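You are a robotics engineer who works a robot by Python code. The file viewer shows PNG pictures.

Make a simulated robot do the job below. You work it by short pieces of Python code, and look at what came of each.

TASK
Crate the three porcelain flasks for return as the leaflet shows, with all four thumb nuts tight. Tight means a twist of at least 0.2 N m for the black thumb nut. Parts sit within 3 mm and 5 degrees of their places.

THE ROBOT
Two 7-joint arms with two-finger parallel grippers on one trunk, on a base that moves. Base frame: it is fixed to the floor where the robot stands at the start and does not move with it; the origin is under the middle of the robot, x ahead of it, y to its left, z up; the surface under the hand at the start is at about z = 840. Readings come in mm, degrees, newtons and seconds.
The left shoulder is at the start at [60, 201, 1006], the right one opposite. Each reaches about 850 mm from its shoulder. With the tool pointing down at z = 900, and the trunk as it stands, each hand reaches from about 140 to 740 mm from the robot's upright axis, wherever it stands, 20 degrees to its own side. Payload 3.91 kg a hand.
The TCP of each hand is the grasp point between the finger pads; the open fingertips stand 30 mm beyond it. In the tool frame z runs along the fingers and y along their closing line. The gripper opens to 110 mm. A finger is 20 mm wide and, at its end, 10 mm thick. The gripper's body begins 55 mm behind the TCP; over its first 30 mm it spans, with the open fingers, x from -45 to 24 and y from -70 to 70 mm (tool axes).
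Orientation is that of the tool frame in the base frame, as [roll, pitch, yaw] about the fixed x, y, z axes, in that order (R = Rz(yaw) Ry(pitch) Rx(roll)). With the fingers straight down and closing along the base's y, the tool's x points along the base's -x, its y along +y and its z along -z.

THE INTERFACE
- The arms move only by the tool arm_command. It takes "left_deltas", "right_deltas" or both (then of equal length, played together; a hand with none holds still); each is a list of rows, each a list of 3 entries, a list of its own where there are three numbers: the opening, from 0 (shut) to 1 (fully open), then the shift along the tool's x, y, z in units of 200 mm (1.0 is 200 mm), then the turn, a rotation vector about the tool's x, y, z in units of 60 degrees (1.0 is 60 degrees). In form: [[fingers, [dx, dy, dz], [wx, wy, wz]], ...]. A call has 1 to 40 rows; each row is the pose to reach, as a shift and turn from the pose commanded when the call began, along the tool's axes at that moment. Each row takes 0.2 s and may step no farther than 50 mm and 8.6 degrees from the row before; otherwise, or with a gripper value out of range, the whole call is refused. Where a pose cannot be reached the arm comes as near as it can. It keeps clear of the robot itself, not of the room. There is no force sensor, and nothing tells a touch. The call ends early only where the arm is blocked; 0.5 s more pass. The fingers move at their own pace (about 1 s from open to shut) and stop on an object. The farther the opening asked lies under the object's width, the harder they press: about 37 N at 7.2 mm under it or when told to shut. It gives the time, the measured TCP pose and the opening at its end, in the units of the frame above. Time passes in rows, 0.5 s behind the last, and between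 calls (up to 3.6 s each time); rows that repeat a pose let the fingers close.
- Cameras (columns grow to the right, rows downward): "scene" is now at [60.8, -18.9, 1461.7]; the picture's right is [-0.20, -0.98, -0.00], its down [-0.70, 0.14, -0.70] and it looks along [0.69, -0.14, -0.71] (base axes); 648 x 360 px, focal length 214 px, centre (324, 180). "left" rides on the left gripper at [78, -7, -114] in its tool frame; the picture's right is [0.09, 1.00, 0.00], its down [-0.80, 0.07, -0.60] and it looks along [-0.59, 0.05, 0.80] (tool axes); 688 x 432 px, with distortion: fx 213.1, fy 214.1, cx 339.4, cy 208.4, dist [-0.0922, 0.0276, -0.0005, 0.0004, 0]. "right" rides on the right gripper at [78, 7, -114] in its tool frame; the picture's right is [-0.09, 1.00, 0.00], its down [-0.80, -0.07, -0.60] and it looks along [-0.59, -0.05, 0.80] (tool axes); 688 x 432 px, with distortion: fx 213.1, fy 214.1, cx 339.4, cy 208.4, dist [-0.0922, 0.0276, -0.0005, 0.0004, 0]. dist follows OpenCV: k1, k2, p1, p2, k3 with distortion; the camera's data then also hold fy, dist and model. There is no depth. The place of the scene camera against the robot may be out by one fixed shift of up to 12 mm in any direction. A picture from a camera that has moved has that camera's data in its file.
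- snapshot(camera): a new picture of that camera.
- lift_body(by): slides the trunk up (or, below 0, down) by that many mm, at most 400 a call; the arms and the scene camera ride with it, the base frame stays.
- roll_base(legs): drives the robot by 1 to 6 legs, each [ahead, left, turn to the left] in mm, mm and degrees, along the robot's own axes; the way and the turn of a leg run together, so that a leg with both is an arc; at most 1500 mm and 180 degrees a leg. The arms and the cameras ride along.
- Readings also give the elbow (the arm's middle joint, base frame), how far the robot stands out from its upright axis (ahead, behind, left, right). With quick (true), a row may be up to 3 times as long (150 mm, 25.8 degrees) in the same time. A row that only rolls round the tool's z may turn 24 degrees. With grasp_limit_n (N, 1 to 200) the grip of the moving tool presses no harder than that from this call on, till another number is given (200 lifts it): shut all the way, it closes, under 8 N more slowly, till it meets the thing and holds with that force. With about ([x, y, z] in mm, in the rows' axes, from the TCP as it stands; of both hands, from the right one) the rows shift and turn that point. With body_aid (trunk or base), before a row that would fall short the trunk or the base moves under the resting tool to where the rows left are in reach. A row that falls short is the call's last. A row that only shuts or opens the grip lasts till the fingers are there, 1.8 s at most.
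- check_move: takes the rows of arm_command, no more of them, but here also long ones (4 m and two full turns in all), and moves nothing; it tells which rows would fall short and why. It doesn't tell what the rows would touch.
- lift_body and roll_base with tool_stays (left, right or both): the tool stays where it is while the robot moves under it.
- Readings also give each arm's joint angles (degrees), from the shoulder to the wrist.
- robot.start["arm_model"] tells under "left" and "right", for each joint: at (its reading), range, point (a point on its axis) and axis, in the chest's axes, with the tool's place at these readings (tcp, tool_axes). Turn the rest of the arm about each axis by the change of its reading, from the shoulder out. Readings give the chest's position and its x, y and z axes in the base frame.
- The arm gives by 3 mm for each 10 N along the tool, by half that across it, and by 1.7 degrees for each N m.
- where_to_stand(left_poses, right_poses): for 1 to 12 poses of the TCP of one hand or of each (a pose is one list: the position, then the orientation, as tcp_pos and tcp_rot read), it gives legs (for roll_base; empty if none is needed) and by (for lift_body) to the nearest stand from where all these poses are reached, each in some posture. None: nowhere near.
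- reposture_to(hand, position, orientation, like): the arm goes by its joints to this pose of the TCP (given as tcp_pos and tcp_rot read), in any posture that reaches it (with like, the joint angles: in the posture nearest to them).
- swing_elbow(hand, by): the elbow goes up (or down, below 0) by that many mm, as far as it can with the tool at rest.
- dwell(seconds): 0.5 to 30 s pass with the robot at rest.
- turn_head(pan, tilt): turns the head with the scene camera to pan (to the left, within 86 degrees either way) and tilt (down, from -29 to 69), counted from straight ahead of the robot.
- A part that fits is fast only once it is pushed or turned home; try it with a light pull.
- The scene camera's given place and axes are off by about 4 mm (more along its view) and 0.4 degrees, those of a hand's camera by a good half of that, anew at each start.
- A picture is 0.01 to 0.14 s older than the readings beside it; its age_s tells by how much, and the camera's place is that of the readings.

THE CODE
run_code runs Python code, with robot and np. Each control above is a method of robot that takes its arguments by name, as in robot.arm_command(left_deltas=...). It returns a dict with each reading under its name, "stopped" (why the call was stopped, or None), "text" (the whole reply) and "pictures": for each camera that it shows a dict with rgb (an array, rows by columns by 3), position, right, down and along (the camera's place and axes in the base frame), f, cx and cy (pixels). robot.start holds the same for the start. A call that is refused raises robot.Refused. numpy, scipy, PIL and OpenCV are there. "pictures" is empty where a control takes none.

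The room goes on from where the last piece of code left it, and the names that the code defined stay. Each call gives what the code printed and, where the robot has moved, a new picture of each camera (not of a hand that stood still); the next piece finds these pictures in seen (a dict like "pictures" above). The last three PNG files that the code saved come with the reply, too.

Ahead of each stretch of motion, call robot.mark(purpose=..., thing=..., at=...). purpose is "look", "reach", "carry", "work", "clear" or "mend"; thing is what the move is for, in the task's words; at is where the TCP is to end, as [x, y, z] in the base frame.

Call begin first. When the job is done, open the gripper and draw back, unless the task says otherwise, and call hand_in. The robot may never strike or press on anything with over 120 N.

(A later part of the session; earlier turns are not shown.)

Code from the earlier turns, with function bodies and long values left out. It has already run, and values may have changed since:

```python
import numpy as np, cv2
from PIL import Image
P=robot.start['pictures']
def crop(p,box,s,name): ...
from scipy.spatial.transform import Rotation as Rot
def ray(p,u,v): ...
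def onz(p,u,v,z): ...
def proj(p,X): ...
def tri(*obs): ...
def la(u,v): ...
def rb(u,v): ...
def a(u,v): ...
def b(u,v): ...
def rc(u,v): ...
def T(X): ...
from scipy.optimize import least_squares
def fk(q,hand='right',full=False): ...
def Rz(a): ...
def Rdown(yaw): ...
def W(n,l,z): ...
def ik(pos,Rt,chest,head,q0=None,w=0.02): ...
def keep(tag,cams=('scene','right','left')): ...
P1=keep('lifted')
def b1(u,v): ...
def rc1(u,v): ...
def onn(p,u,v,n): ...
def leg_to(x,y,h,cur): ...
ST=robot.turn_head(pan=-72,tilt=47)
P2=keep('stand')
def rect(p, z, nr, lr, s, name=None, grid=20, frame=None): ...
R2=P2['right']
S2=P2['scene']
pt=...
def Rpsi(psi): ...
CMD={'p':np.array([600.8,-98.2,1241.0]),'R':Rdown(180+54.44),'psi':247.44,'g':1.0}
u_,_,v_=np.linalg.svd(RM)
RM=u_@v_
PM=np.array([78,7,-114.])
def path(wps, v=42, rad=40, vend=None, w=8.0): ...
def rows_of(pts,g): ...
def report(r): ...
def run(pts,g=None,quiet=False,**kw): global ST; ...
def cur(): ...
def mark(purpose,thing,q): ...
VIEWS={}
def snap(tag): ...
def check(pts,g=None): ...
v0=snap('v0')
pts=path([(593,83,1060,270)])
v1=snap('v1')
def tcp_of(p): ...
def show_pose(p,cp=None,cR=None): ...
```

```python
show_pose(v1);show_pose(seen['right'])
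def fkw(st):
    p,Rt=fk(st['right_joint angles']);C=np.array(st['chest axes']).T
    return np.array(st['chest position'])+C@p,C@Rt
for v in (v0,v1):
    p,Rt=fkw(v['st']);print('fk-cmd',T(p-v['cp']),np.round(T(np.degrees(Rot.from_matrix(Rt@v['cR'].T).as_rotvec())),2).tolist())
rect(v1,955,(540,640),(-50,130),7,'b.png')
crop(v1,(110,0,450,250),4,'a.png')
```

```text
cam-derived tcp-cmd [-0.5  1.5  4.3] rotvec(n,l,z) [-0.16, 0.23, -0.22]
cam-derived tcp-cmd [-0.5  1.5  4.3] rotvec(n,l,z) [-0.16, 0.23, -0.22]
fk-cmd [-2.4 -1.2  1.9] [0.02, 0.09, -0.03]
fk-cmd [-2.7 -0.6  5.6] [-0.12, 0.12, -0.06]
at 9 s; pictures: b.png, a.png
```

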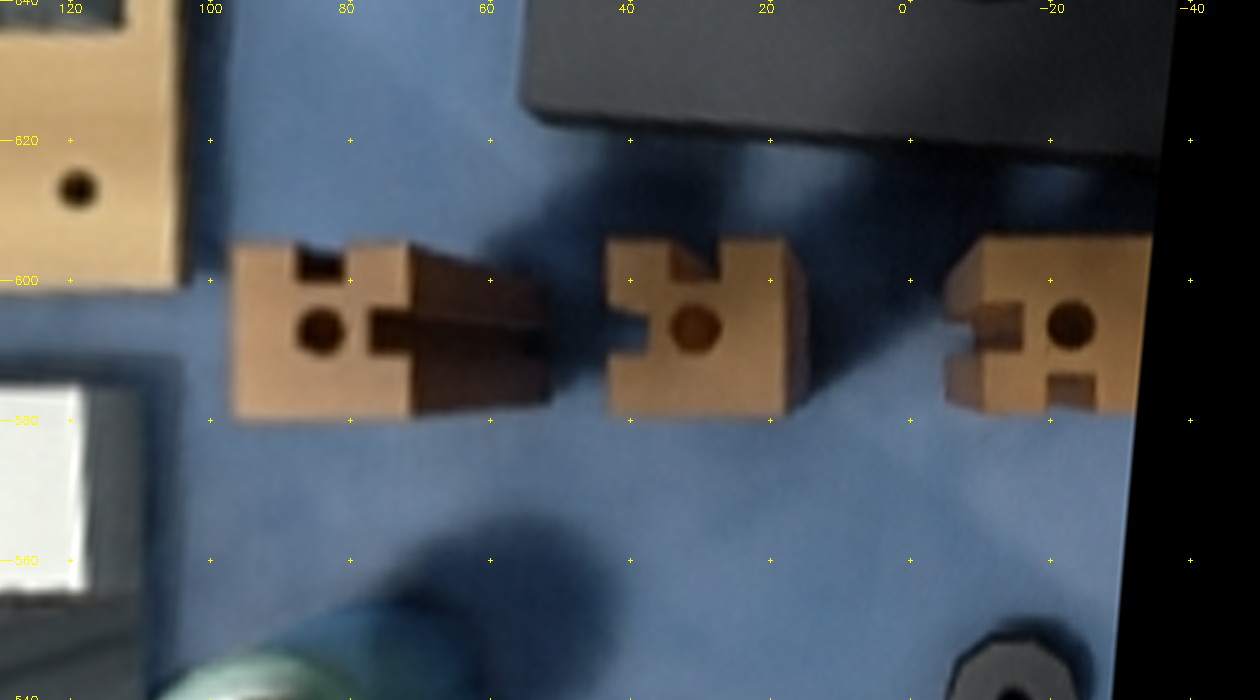

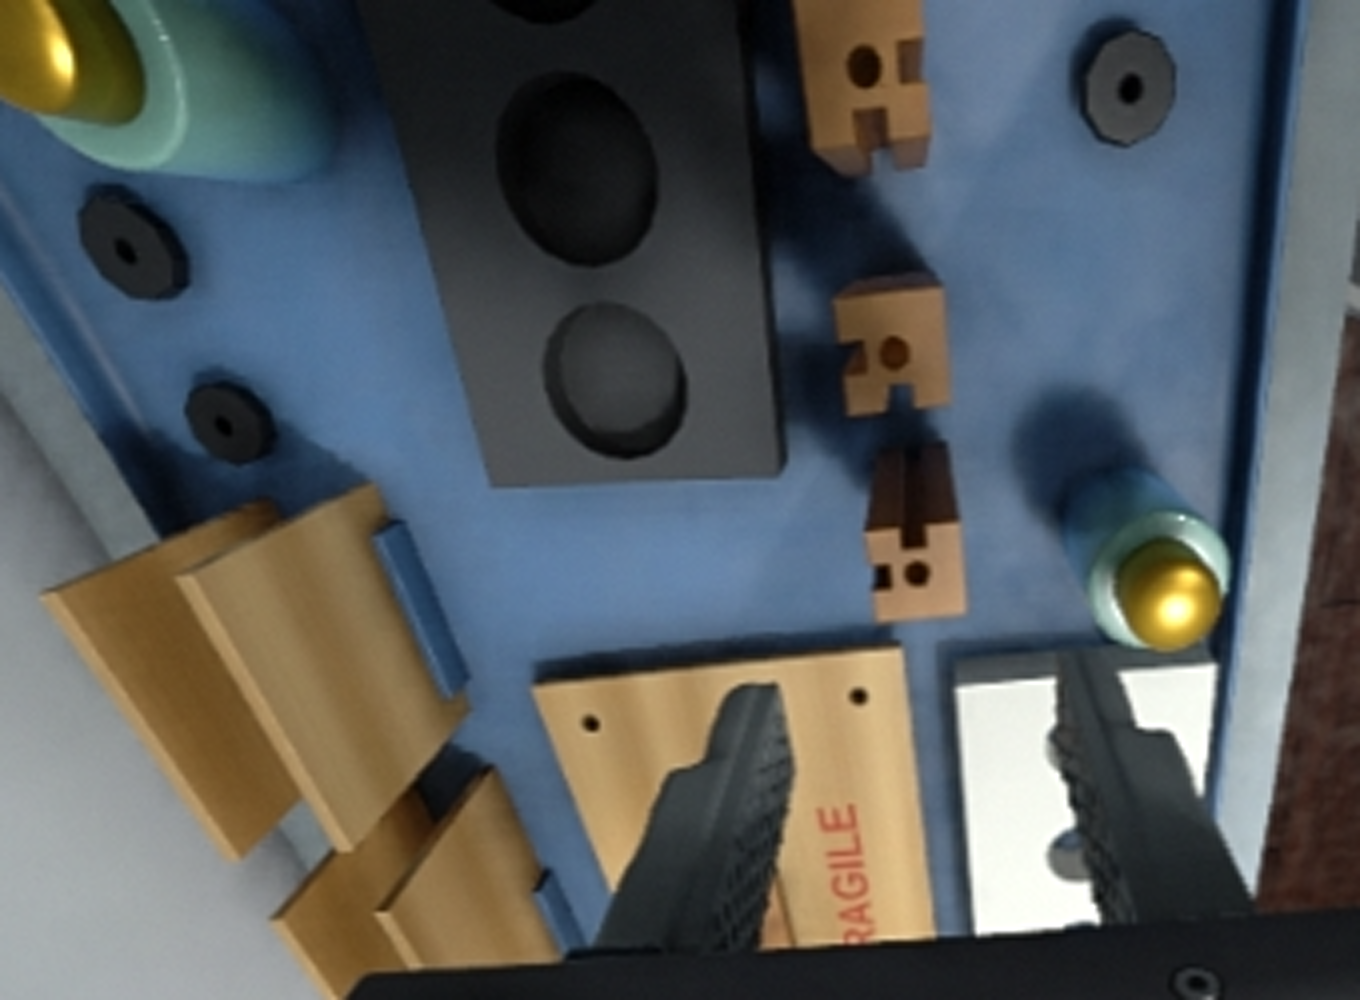

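```python
v1b=snap('v1b');show_pose(v1b);print(np.abs(v1b['rgb'].astype(float)-v1['rgb']).mean())
def blob(p,X,r_in=3.5,r_out=6.0,it=3,dark=True):
    # centroid of a dark hole on the horizontal plane through X; returns pixel
    X=np.array(X,float);s=8;g=p['rgb'].astype(np.float32).mean(2)
    for k in range(it):
        ax=np.arange(-r_out-.5,r_out+.51,1/s);A,B=np.meshgrid(ax,ax)
        Y=X+np.stack([A,B,0*A],-1);uv=proj(p,Y.reshape(-1,3)).reshape(*A.shape,2).astype(np.float32)
        im=cv2.remap(g,uv[...,0],uv[...,1],cv2.INTER_CUBIC);rr=np.hypot(A,B)
        if not dark: im=-im
        hi=np.median(im[(rr>r_out-1)&(rr<r_out)]);lo=np.percentile(im[rr<r_out-1],8)
        w=np.clip(((hi-im)/(hi-lo+1e-6)-0.25)/0.4,0,1)*(rr<r_out-.5)
        X=X+np.array([(w*A).sum(),(w*B).sum(),0])/w.sum()
    return proj(p,X)[0],2*np.sqrt(w.sum()/s/s/np.pi)
def a0(u,v): return (190+u/5-.4,v/5-.4)
def a1(u,v): return (110+u/4-.375,v/4-.375)
F={'pA':(955,a0(835,638),a1(917,573)),'pB':(955,a0(768,500),a1(895,353)),'pC':(955,a0(691,343),a1(864,67)),'n2':(860,a0(871,228),a1(1130,89)),'n4':(860,a0(240,641),a1(126,251)),'n3':(860,a0(319,736),a1(224,426)),'l1':(858,a0(834,766),a1(858,696)),'l2':(858,a0(632,866),a1(590,724))}
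OBS=[]
for k,(z,u0,u1) in F.items():
    q0,d0=blob(v0,onz(v0,*u0,z));q1,d1=blob(v1,onz(v1,*u1,z))
    X,r=tri((v0,*q0),(v1,*q1));print(k,q0,q1,round(d0,1),round(d1,1),T(X),r,T(onz(v0,*q0,z)),T(onz(v1,*q1,z)))
    OBS+=[('v0',k,q0),('v1',k,q1)]
```

```text
cam-derived tcp-cmd [-0.5  1.5  4.3] rotvec(n,l,z) [-0.16, 0.23, -0.22]
5.055561163149584
pA [356.7 127.3] [338.8 143. ] 6.7 7.0 [592.3  78.3 972.1] [0.2, 0.2] [593.4  83.2 955. ] [592.6  84.1 955. ]
pB [343.2  99.4] [332.9  88. ] 7.0 7.3 [594.3  32.4 936.4] [0.6, 0.6] [593.8  29.4 955. ] [593.2  30.7 955. ]
pC [327.7  67.8] [325.5  16.3] 7.2 7.1 [594.3 -24.5 944.7] [0.5, 0.5] [594.2 -24.7 955. ] [593.5 -23.  955. ]
n2 [363.7  45.1] [392.2  21.8] 7.0 7.1 [519.6 -24.7 858.5] [0.6, 0.6] [520.2 -25.1 860. ] [519.4 -24.1 860. ]
n4 [237.7 128.2] [140.9  62.4] 6.7 6.5 [844.5 -18.4 855.6] [0.8, 0.8] [841.7 -19.3 860. ] [841.4 -17.4 860. ]
n3 [253.3 146.9] [165.5 106.1] 6.8 6.4 [840.1  34.8 857.8] [0.8, 0.8] [838.7  33.7 860. ] [838.6  35.4 860. ]
l1 [356.4 152.7] [324.2 173.7] 7.0 7.4 [623.1 158.6 875.6] [0.5, 0.5] [625.5 165.4 858. ] [624.7 167.5 858. ]
l2 [315.9 173. ] [257.3 180.5] 6.9 7.4 [738.5 164.3 865.1] [1.0, 1.0] [741.6 166.3 858. ] [741.4 168.7 858. ]
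at 9 s; pictures: none, as the robot has not moved
```

```python
def snap(tag,n=6):
    ims=[]
    for i in range(n):
        p=robot.snapshot(camera='right')['pictures']['right'];ims.append(p['rgb'].astype(np.float32))
    p=dict(p);p['f32']=np.mean(ims,0);p['rgb']=np.clip(p['f32']+.5,0,255).astype(np.uint8)
    p['cp']=CMD['p'].copy();p['cR']=CMD['R'].copy();p['st']={k:v for k,v in ST.items() if k not in('pictures','text')};p['tag']=tag
    VIEWS[tag]=p;return p
import time;t0=time.time();v1=snap('v1');print(time.time()-t0)
def overlay(p,box,s,polys,name,gain=1.0,cam=None,gamma=1.0):
    x0,y0,x1,y1=box;src=p['rgb'][y0:y1,x0:x1].astype(np.float32)/255
    im=cv2.resize(np.clip(src**gamma*gain*255,0,255).astype(np.uint8),None,fx=s,fy=s,interpolation=cv2.INTER_CUBIC)
    for i,pl in enumerate(polys):
        pl=np.atleast_2d(np.array(pl,float))
        if len(pl)>1: pl=np.vstack([np.linspace(pl[j],pl[j+1],12) for j in range(len(pl)-1)])
        uv=(proj(cam or p,pl)-[x0,y0]+.5)*s-.5
        col=[(255,0,0),(0,255,0),(0,255,255),(255,0,255),(255,255,0)][i%5]
        if len(pl)==1: cv2.drawMarker(im,tuple(int(round(x)) for x in uv[0]),col,cv2.MARKER_CROSS,9,1)
        else: cv2.polylines(im,[np.round(uv*16).astype(np.int32)],False,col,1,cv2.LINE_AA,4)
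    if name: Image.fromarray(im).save(name)
    return im
def fingers(w): return [[(10,s*w/2,-55),(10,s*w/2,30),(-10,s*w/2,30),(-10,s*w/2,-55)] for s in (-1,1)]+[[(10,s*w/2,30),(10,s*(w/2+10),30),(10,s*(w/2+10),0)] for s in (-1,1)]
overlay(v1,(240,150,440,250),7,fingers(49.9),'a.png',cam=pt,gamma=.6)
overlay(P1['right'],(190,145,510,250),5,fingers(109.9),'b.png',cam=pt,gamma=.6)
```

```text
2.639460325241089
at 9 s; pictures: a.png, b.png
```

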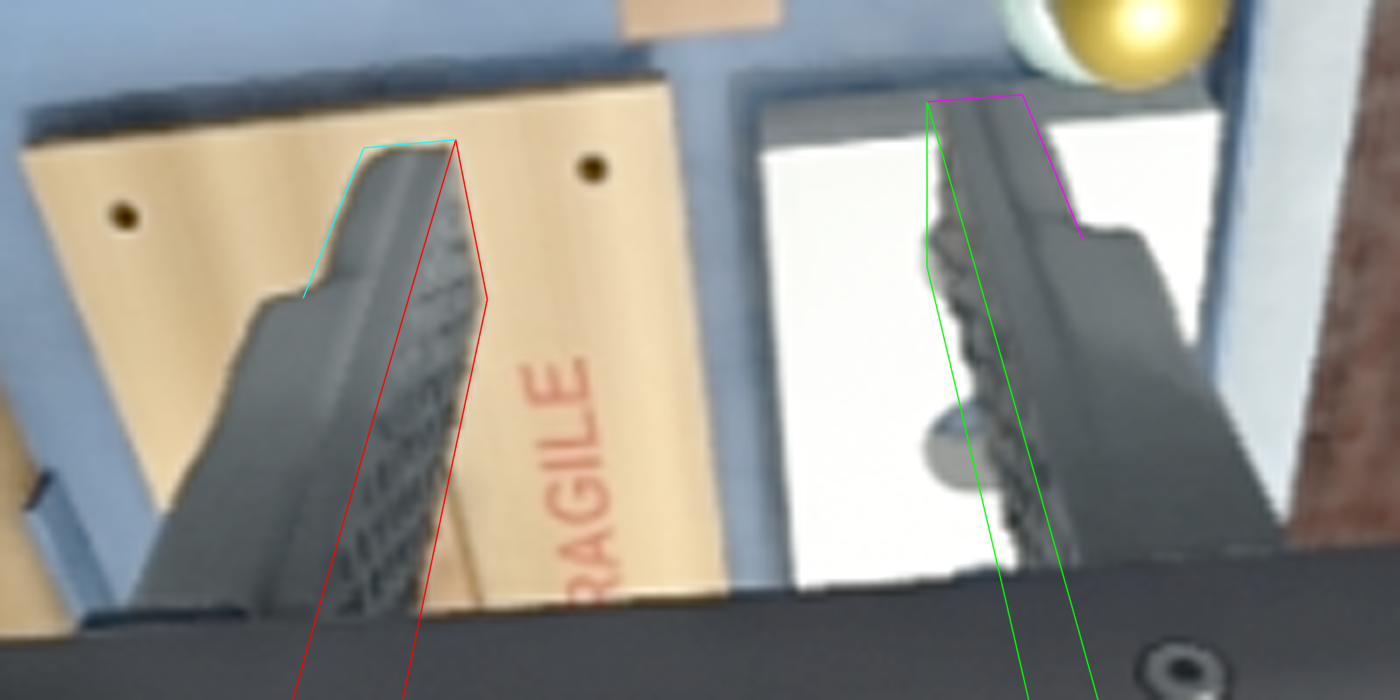

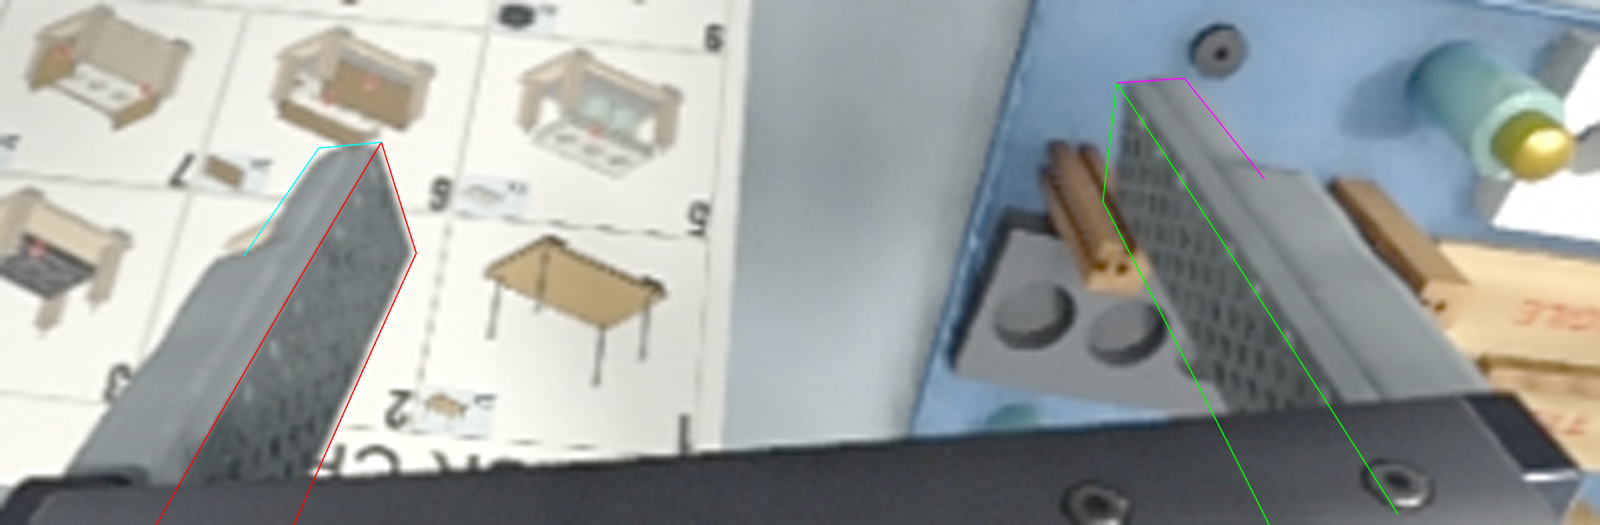

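```python
pts=path([(594,82.8,943,270)],v=35)
run(pts,np.linspace(0.45,0.36,len(pts)))
v2=snap('v2');show_pose(v2)
def post_poly(c,z,yaw=0,h=13):
    M=Rz(yaw-13);return [W(c[0],c[1],z)+M@np.array([a_*h,b_*h,0]) for a_,b_ in [(1,1),(1,-1),(-1,-1),(-1,1),(1,1)]]
overlay(v2,(250,90,430,250),6,[post_poly((593,83.6),955),post_poly((593,83.6),849),[W(593,83.6,955)]],'a.png',gamma=.7)
```

```text
t 11.1 stopped None cmd [594.   82.8 943. ] 270.0 meas-cmd [-3.  -0.7  1.8] rot [0.0, -0.4, -0.2] w 45.1 
  q [13.7, 28.4, -8.3, 114.6, -27.9, 33.3, -20.2] elbow [ 530.   -77.8 1412.5] chest z 1146.3
cam-derived tcp-cmd [-1.8  1.5  1.3] rotvec(n,l,z) [-0.31, 0.07, -0.22]
at 11 s; pictures: scene, right, a.png
```

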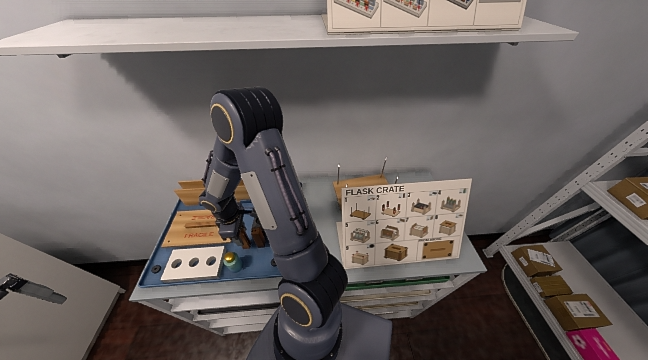

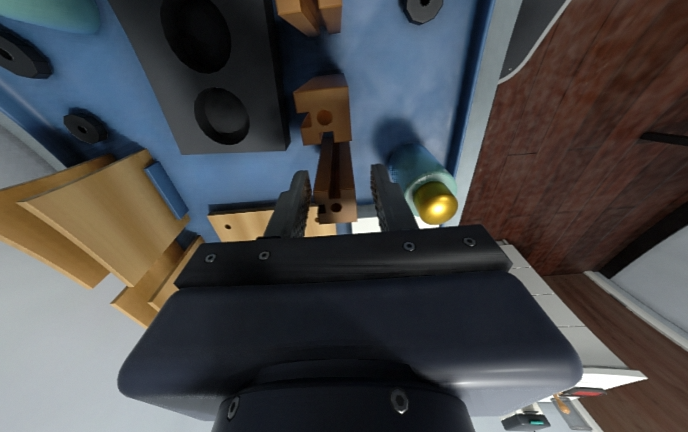

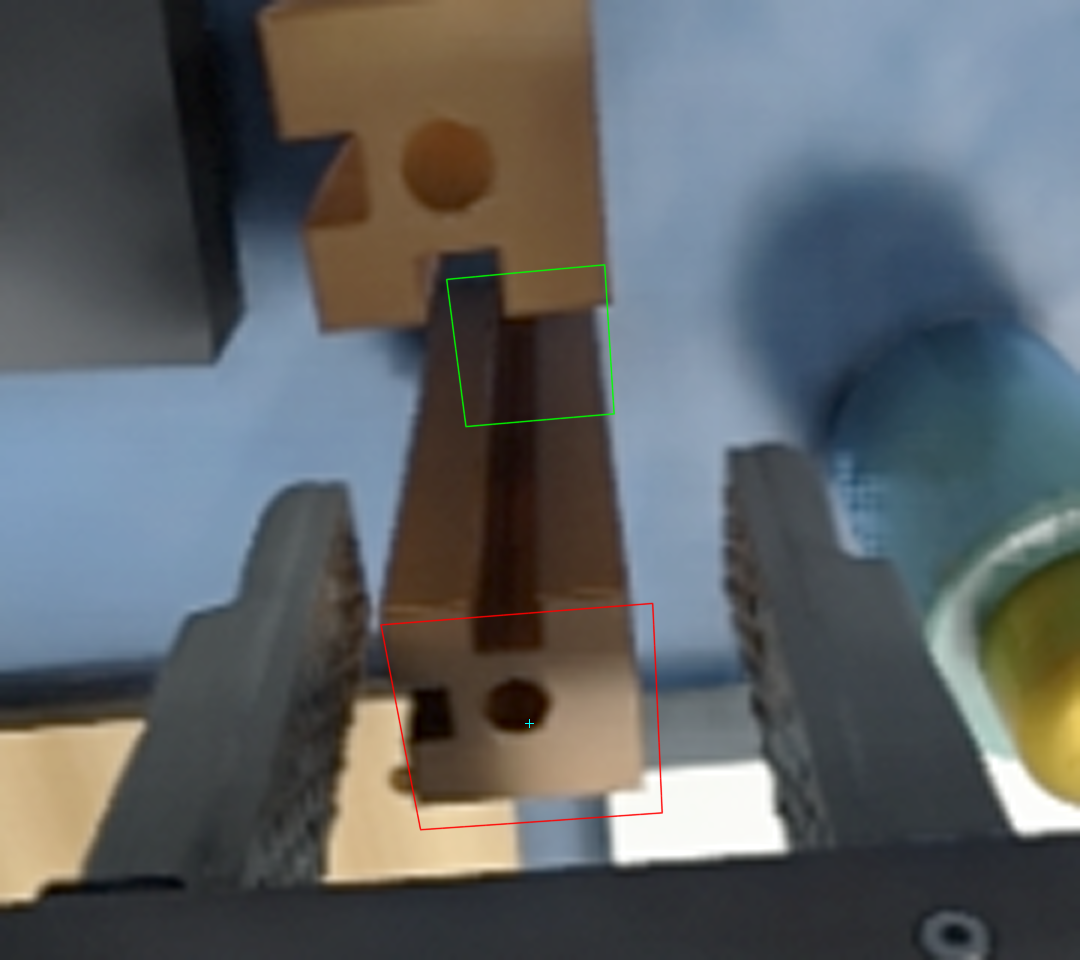

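```python
def meas_pose(p):
    a_,Ra=tcp_of(p);st=p['st'];b_=np.array(st['right_tcp_pos']);Rb=Rot.from_euler('xyz',st['right_tcp_rot'],degrees=True).as_matrix()
    return (a_+b_)/2,Rot.from_matrix([Ra,Rb]).mean().as_matrix()
MOUNT=np.zeros(6)
def camof(pos,Rt,mo=None,base=None):
    mo=MOUNT if mo is None else mo
    Rc=Rt@Rot.from_rotvec(np.radians(mo[3:])).as_matrix()@RM
    c={'position':pos+Rt@(PM+mo[:3]),'right':Rc[:,0],'down':Rc[:,1],'along':Rc[:,2],'f':213.1,'fy':214.1,'cx':339.4,'cy':208.4,'dist':pt['dist']}
    if base is not None: c['rgb']=base['rgb'];c['f32']=base.get('f32',base['rgb'].astype(np.float32))
    return c
def vpose(p,d=None):
    if 'mp' not in p: p['mp']=meas_pose(p)
    d=p.get('d',np.zeros(6)) if d is None else d
    return p['mp'][0]+d[:3],Rot.from_rotvec(np.radians(d[3:])).as_matrix()@p['mp'][1]
def cam(p): return camof(*vpose(p),base=p)
def toolcam(p=None): return camof(np.zeros(3),np.eye(3),base=p)
PTS={}
def BA(sig=0.15,verbose=True):
    global MOUNT
    vs=sorted({o[0] for o in OBS});ks=sorted({o[1] for o in OBS})
    for k in ks:
        if k not in PTS: PTS[k]=tri(*[(cam(VIEWS[o[0]]),*o[2]) for o in OBS if o[1]==k])[0]
    x0=np.r_[MOUNT,np.concatenate([VIEWS[v].get('d',np.zeros(6)) for v in vs]),np.concatenate([PTS[k] for k in ks])]
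    by={v:[o for o in OBS if o[0]==v] for v in vs};ki={k:i for i,k in enumerate(ks)}
    def f(x):
        mo=x[:6];D=x[6:6+6*len(vs)].reshape(-1,6);X=x[6+6*len(vs):].reshape(-1,3);res=[]
        for i,v in enumerate(vs):
            c=camof(*vpose(VIEWS[v],D[i]),mo=mo)
            res.append(((proj(c,X[[ki[o[1]] for o in by[v]]])-np.array([o[2] for o in by[v]]))/sig).ravel())
        return np.r_[np.concatenate(res),mo/np.array([1.3,1.3,1.3,.15,.15,.15]),(D/np.array([.65,.65,.65,.08,.08,.08])).ravel()]
    s=least_squares(f,x0,loss='soft_l1',f_scale=2.5);x=s.x;MOUNT=x[:6].copy()
    for i,v in enumerate(vs): VIEWS[v]['d']=x[6+6*i:12+6*i].copy()
    C=np.linalg.inv(s.jac.T@s.jac);sd=np.sqrt(np.diag(C))
    for i,k in enumerate(ks): PTS[k]=x[6+6*len(vs)+3*i:][:3].copy()
    if verbose:
        print('mount',np.round(MOUNT,2).tolist(),'sd',np.round(sd[:6],2).tolist(),'rms px',round(float(np.sqrt(np.mean(s.fun[:2*len(OBS)]**2))*sig),3))
        for v in vs: print(v,np.round(VIEWS[v]['d'],2).tolist())
        for i,k in enumerate(ks): print(k,T(PTS[k]),sd[6+6*len(vs)+3*i:][:3])
for nm,p,st in [('s0',P['right'],robot.start),('s1',P1['right'],{'right_tcp_pos':[353.3,-365.7,1239.7],'right_tcp_rot':[179.9,-0.2,180.0]})]:
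    p=dict(p);p['st']={k:st[k] for k in('right_tcp_pos','right_tcp_rot')};VIEWS[nm]=p
OBS=[]
def addobs(tag,k,uv,z,**kw):
    c=cam(VIEWS[tag]);q,d=blob(c,onz(c,*uv,z),**kw);OBS.append((tag,k,q));return q,round(d,1)
for k,(z,u0,u1) in F.items():
    addobs('v0',k,u0,z);addobs('v1',k,u1,z)
for k,uv,z in [('pA',(250+518/6-.4,90+705/6-.4),950),('pB',(250+448/6-.4,90+165/6-.4),950),('n2',(424,2),860),('n3',(82,128),860),('n4',(5,54),860),('l2',(227.5,226.5),858)]:
    if k in('n2','n4'): continue
    print(k,addobs('v2',k,uv,z,r_out=5.5))
for tag,k,uv,z in [('s0','n2',rb(281,210),860),('s0','l3',rb(772,440),858),('s0','l4',rb(641,553),858),('v0','l3',a0(987,1069),858),('v0','l4',a0(810,1140),858),('s1','n2',(190+1221/5-.4,145+53/5-.4),860)]:
    print(tag,k,addobs(tag,k,uv,z,r_out=8))
BA()
```

```text
pA (array([335.1, 206.9]), np.float32(7.2))
pB (array([324.2, 117.7]), np.float32(7.4))
n3 (array([ 81.5, 129.5]), np.float32(6.2))
l2 (array([227.5, 226.5]), np.float32(7.3))
s0 n2 (array([459. , 183.1]), np.float32(7.3))
s0 l3 (array([582.7, 239.4]), np.float32(8.2))
s0 l4 (array([549.6, 268. ]), np.float32(8.3))
v0 l3 (array([386.9, 213.2]), np.float32(8.4))
v0 l4 (array([351.5, 227.4]), np.float32(8.9))
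s1 n2 (array([433.8, 155.3]), np.float32(7.7))
mount [-0.02, 0.48, -0.01, -0.02, -0.1, 0.03] sd [0.92, 1.11, 1.3, 0.11, 0.11, 0.13] rms px 0.058
s0 [0.13, -0.03, 0.04, -0.0, -0.0, -0.08]
s1 [-0.02, -0.05, -0.03, -0.01, 0.0, -0.0]
v0 [-0.28, 0.36, 0.36, 0.04, -0.02, 0.04]
v1 [1.02, -0.38, -0.81, -0.02, 0.02, -0.06]
v2 [-0.76, 0.1, 0.38, 0.01, -0.02, 0.08]
l1 [624.6 165.7 859.9] [1.7 2.4 5.3]
l2 [740.3 166.6 860.1] [1.6 1.5 2.1]
l3 [623.2 375.7 860.1] [2.  2.5 3.3]
l4 [739.7 378.2 859. ] [2.7 2.7 3.5]
n2 [519.1 -24.5 857.1] [1.1 0.8 2.2]
n3 [839.   34.8 858.9] [1.9 1.4 2.1]
n4 [842.6 -18.2 857.8] [2.2 1.5 2.6]
pA [593.1  86.1 947.4] [1.2 1.1 1.9]
pB [593.5  31.6 943.6] [1.2 1.  3.4]
pC [593.7 -24.1 948.9] [1.2 0.9 2.6]
at 11 s; pictures: none, as the robot has not moved
```

```python
p_,R__=vpose(v2);print(T(p_),R__.T@(PTS['pA']-p_))
q=cur()+np.array([1.8,2.7,-6,0])
run([q,q],[0.30,0.30],quiet=True)
run([q],[0.0],grasp_limit_n=30)
v3=snap('v3');show_pose(v3)
def box_tool(c,z,h=12.5): return [(c[0]+a_*h,c[1]+b_*h,z) for a_,b_ in [(1,1),(1,-1),(-1,-1),(-1,1),(1,1)]]
overlay(v3,(270,110,410,250),7,[box_tool((0,0),-8),box_tool((0,0),90),[(0,0,-8)]],'a.png',gamma=.7,cam=toolcam())
```

```text
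[590.8  83.2 944.9] [-2.9 -2.3 -2.5]
t 12.6 stopped None cmd [595.8  85.5 937. ] 270.0 meas-cmd [-3.8  1.5  1.7] rot [0.0, 0.2, -0.2] w 25.3 
  q [14.2, 29.3, -8.2, 114.2, -27.9, 32.1, -20.4] elbow [ 533.8  -74.7 1408.4] chest z 1144.3
cam-derived tcp-cmd [-2.6  1.   2.1] rotvec(n,l,z) [0.28, 0.12, -0.26]
at 13 s; pictures: scene, right, a.png
```

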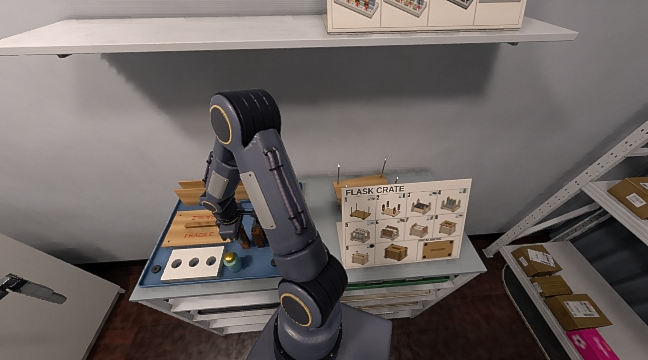

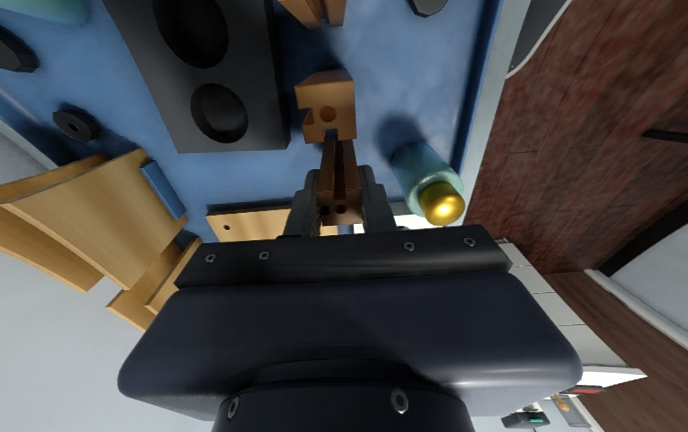

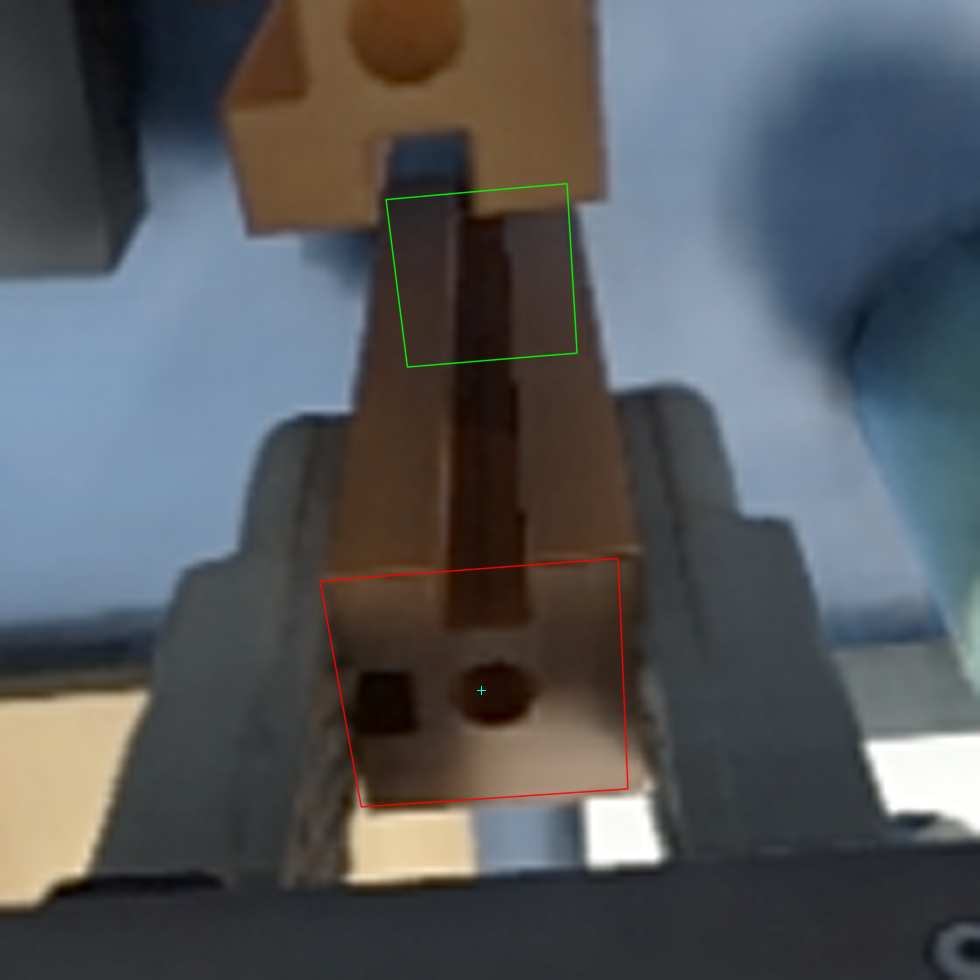

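```python
mark('carry','corner post',(737,-303,960))
c=cur()
run(path([(c[0],c[1],1085,270),(725,-110,1120,274),(738,-240,1120,276)],rad=[45,60]))
v4=snap('v4');show_pose(v4)
c4=cam(v4)
rect(c4,868,(690,920),(-420,-240),5,'a.png')
overlay(v4,(270,110,410,250),7,[box_tool((0,0),-8),box_tool((0,0),90),[(0,0,-8)]],'b.png',gamma=.7,cam=toolcam())
```

```text
t 15.9 stopped None cmd [ 738. -240. 1120.] 276.0 meas-cmd [-2.5 -2.8  1.6] rot [0.0, 0.2, 0.0] w 25.3 
  q [43.1, 0.8, -32.4, 95.5, -4.9, 64.4, -102.8] elbow [ 450.6 -212.  1459. ] chest z 1145.1
cam-derived tcp-cmd [-3.2  0.2  2.7] rotvec(n,l,z) [0.1, 0.04, 0.21]
at 16 s; pictures: scene, right, a.png, b.png
```

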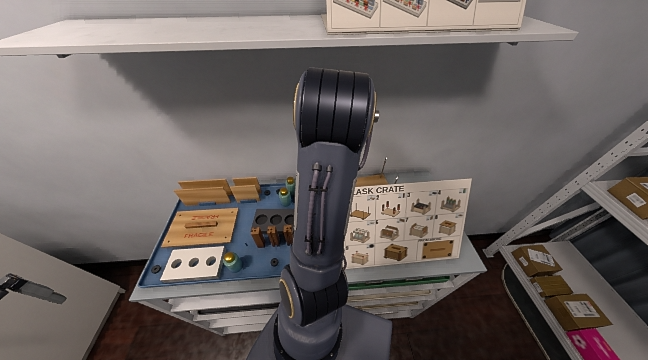

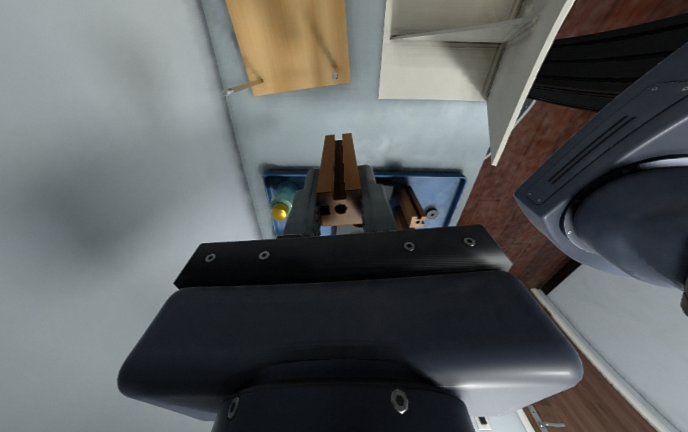

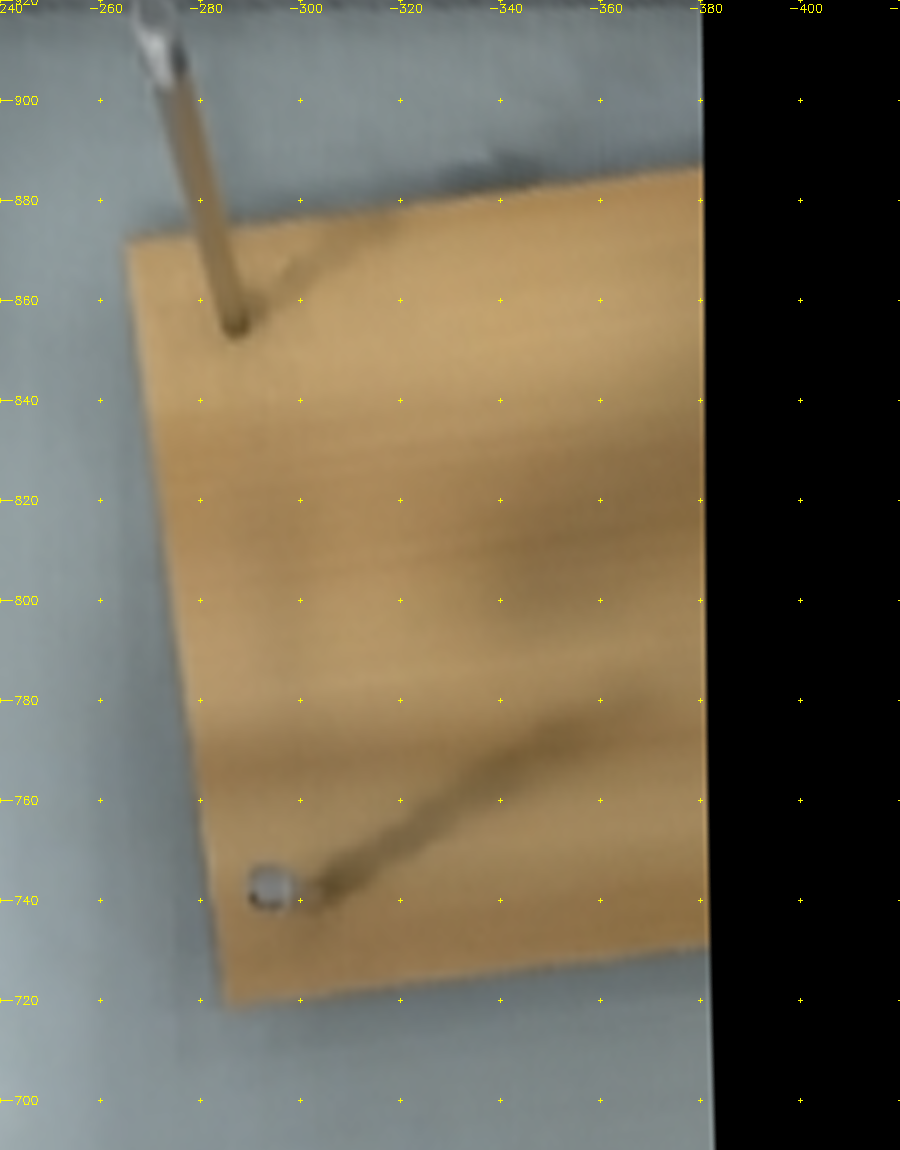

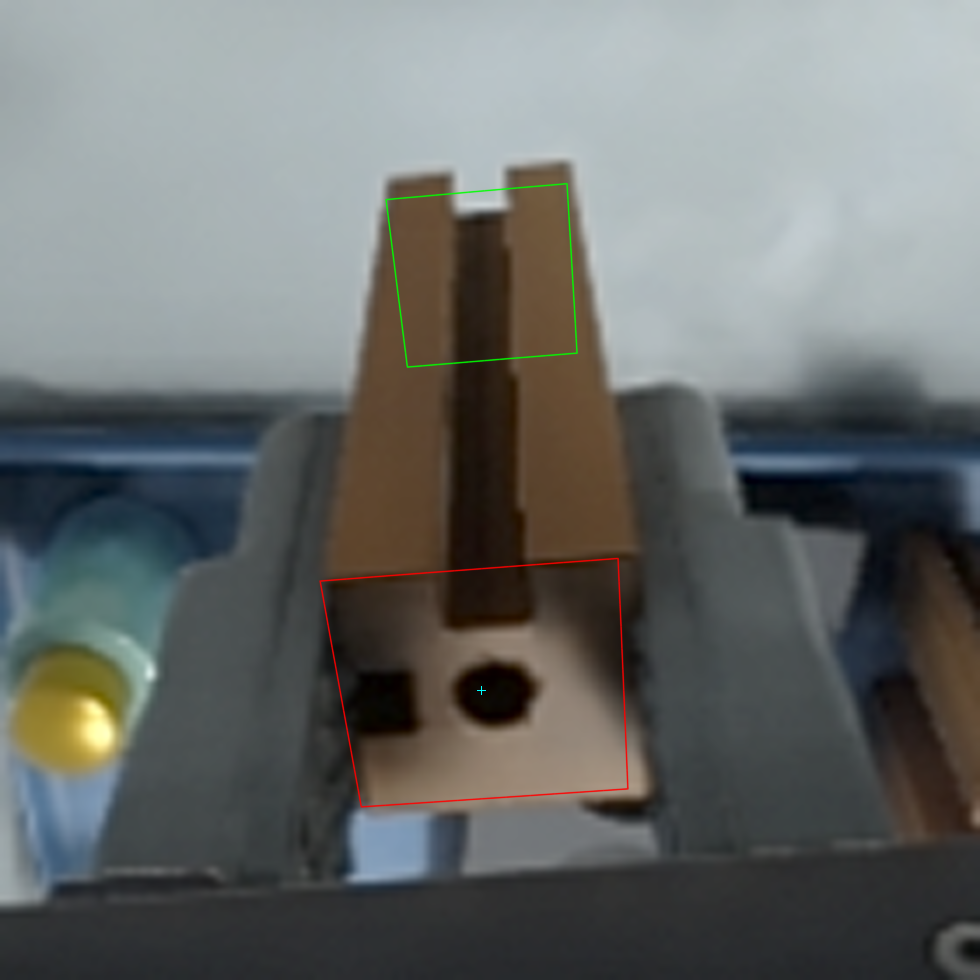

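```python
def seg(a_,b_,step=2.0,trim=1.5):
    a_=np.array(a_,float);b_=np.array(b_,float);return ('s',a_,b_)
def edge_meas(c,X,Tn,win=2.0,minc=6):
    # X points, Tn tangents (3D) -> measured pixel on the edge, normal, strength
    uv=proj(c,X);t=proj(c,X+Tn*0.2)-uv;t/=np.linalg.norm(t,axis=1)[:,None];nn=np.stack([-t[:,1],t[:,0]],1)
    ss=np.arange(-win-1,win+1.001,0.125);img=c['f32']
    prof=0
    for dt in(-.5,0,.5):
        Pp=(uv[:,None,:]+ss[None,:,None]*nn[:,None,:]+dt*t[:,None,:]).astype(np.float32)
        prof=prof+cv2.remap(img,Pp[...,0],Pp[...,1],cv2.INTER_CUBIC,borderMode=cv2.BORDER_REPLICATE)/3
    g=np.linalg.norm(prof[:,8:]-prof[:,:-8],axis=2);sc=ss[4:-4]
    out=[];ok=[]
    for i in range(len(X)):
        m=np.abs(sc)<=win;j=np.argmax(np.where(m,g[i],-1));w=np.clip(g[i]-0.6*g[i,j],0,None)*(np.abs(sc-sc[j])<1.2)
        out.append((w*sc).sum()/(w.sum()+1e-9))
        ok.append(g[i,j]>minc and abs(sc[j])<win-0.05 and 1<uv[i,0]<img.shape[1]-2 and 1<uv[i,1]<img.shape[0]-2)
    out=np.array(out);return uv+out[:,None]*nn,nn,np.array(ok)
def sample(edges):
    X=[];Tn=[];ID=[]
    for i,e in enumerate(edges):
        if e[0]=='c':
            _,cc,r_,a0_,a1_,n=e;an=np.radians(np.linspace(a0_,a1_,n,endpoint=(a1_-a0_)<359))
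            X.append(np.array(cc)+r_*np.stack([np.cos(an),np.sin(an),0*an],1));Tn.append(np.stack([-np.sin(an),np.cos(an),0*an],1))
        else:
            _,a_,b_,n=e;a_=np.array(a_,float);b_=np.array(b_,float);X.append(np.linspace(a_,b_,n));Tn.append(np.tile((b_-a_)/np.linalg.norm(b_-a_),(n,1)))
        ID+=[i]*n
    return np.vstack(X),np.vstack(Tn),np.array(ID)
def efit(model,x0,sd0,wins=(3,2,1.3),sig=0.25,verbose=True,names=None,extra=None):
    # model(x) -> list of (cam, X, Tn, ID)
    x=np.array(x0,float);x0=np.array(x0,float);sd0=np.array(sd0,float)
    for win in wins:
        M=[edge_meas(c,X,Tn,win) for c,X,Tn,ID in model(x)]
        def f(x):
            rs=[(((proj(c,X)-m)*nn).sum(1)/sig)[ok] for (c,X,Tn,ID),(m,nn,ok) in zip(model(x),M)]
            return np.r_[np.concatenate(rs),(x-x0)/sd0,extra(x) if extra else []]
        s=least_squares(f,x,loss='soft_l1',f_scale=1.0);x=s.x
    sd=np.sqrt(np.diag(np.linalg.inv(s.jac.T@s.jac)))
    if verbose:
        print('fit',{(names[i] if names else i):(round(x[i],2),round(sd[i],2)) for i in range(len(x))}.__repr__().replace('np.float64',''))
        for (c,X,Tn,ID),(m,nn,ok) in zip(model(x),M):
            r_=((proj(c,X)-m)*nn).sum(1)
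            print('  res',' '.join('%d:%.2f(%d)'%(i,np.median(r_[(ID==i)&ok]),((ID==i)&ok).sum()) if ((ID==i)&ok).any() else '%d:-'%i for i in np.unique(ID)))
    return x
def drawfit(item,box,s,name,gamma=.7):
    c,X,Tn,ID=item;return overlay(c,box,s,[X[ID==i] for i in np.unique(ID)],name,gamma=gamma)
def post_edges(h,Lp,gw=3.5,gd=6):
    return [('s',(h,-h,45),(h,-h,Lp-3),14),('s',(h,h,45),(h,h,Lp-3),14),('s',(h,-h+1.5,Lp),(h,-gw-1.5,Lp),6),('s',(h,h-1.5,Lp),(h,gw+1.5,Lp),6),('s',(h-gd,-gw+1.5,Lp),(h-gd,gw-1.5,Lp),4),
            ('c',(0,0,0),3.5,0,360,20),('s',(h,-h+2,0),(h,-gw-1.5,0),6),('s',(h,h-2,0),(h,gw+1.5,0),6),('s',(-h,-h+2,0),(-h,h-2,0),10),('s',(h-gd,-gw+1,0),(h-gd,gw-1,0),5)]
def fit_post(p,x0,sd0,groove=True):
    c=toolcam(p)
    def model(x):
        E=post_edges(x[6],x[7],gd=x[8])
        if not groove: E=[e for i,e in enumerate(E) if i not in(4,9)]
        X,Tn,ID=sample(E);Rp=Rot.from_rotvec(np.radians(x[3:6])).as_matrix()
        return [(c,X@Rp.T+x[:3],Tn@Rp.T,ID)]
    x=efit(model,x0,sd0,names='x y z rx ry rz h L gd'.split());return x,model(x)[0]
x,it=fit_post(v4,[0,1,-8,0,0,0,13,105,6],[3,3,3,.5,.15,1,.5,10,1]);drawfit(it,(270,110,410,250),7,'a.png')
x,it=fit_post(v4,[0,1,-8,0,0,0,13,105,6],[3,3,3,.5,3,1,.5,10,1])
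crop(v4,(215,50,365,110),9,'b.png')
```

```text
fit {'x': ((3.96), (0.94)), 'y': ((1.51), (0.1)), 'z': ((-13.89), (1.28)), 'rx': ((0.46), (0.07)), 'ry': ((-0.09), (0.13)), 'rz': ((-0.28), (0.29)), 'h': ((12.4), (0.16)), 'L': ((101.68), (1.5)), 'gd': ((5.92), (0.12))}
  res 0:0.02(14) 1:-0.02(14) 2:-0.03(6) 3:0.08(6) 4:0.19(4) 5:0.07(20) 6:0.06(6) 7:-0.12(6) 8:0.10(10) 9:-0.09(5)
fit {'x': ((3.93), (0.94)), 'y': ((1.51), (0.1)), 'z': ((-13.86), (1.28)), 'rx': ((0.46), (0.07)), 'ry': ((-0.18), (0.17)), 'rz': ((-0.27), (0.29)), 'h': ((12.41), (0.16)), 'L': ((102.22), (1.63)), 'gd': ((5.93), (0.12))}
  res 0:0.04(14) 1:-0.04(14) 2:-0.04(6) 3:0.08(6) 4:0.18(4) 5:0.07(20) 6:0.04(6) 7:-0.09(6) 8:0.13(10) 9:-0.09(5)
at 16 s; pictures: a.png, b.png
```

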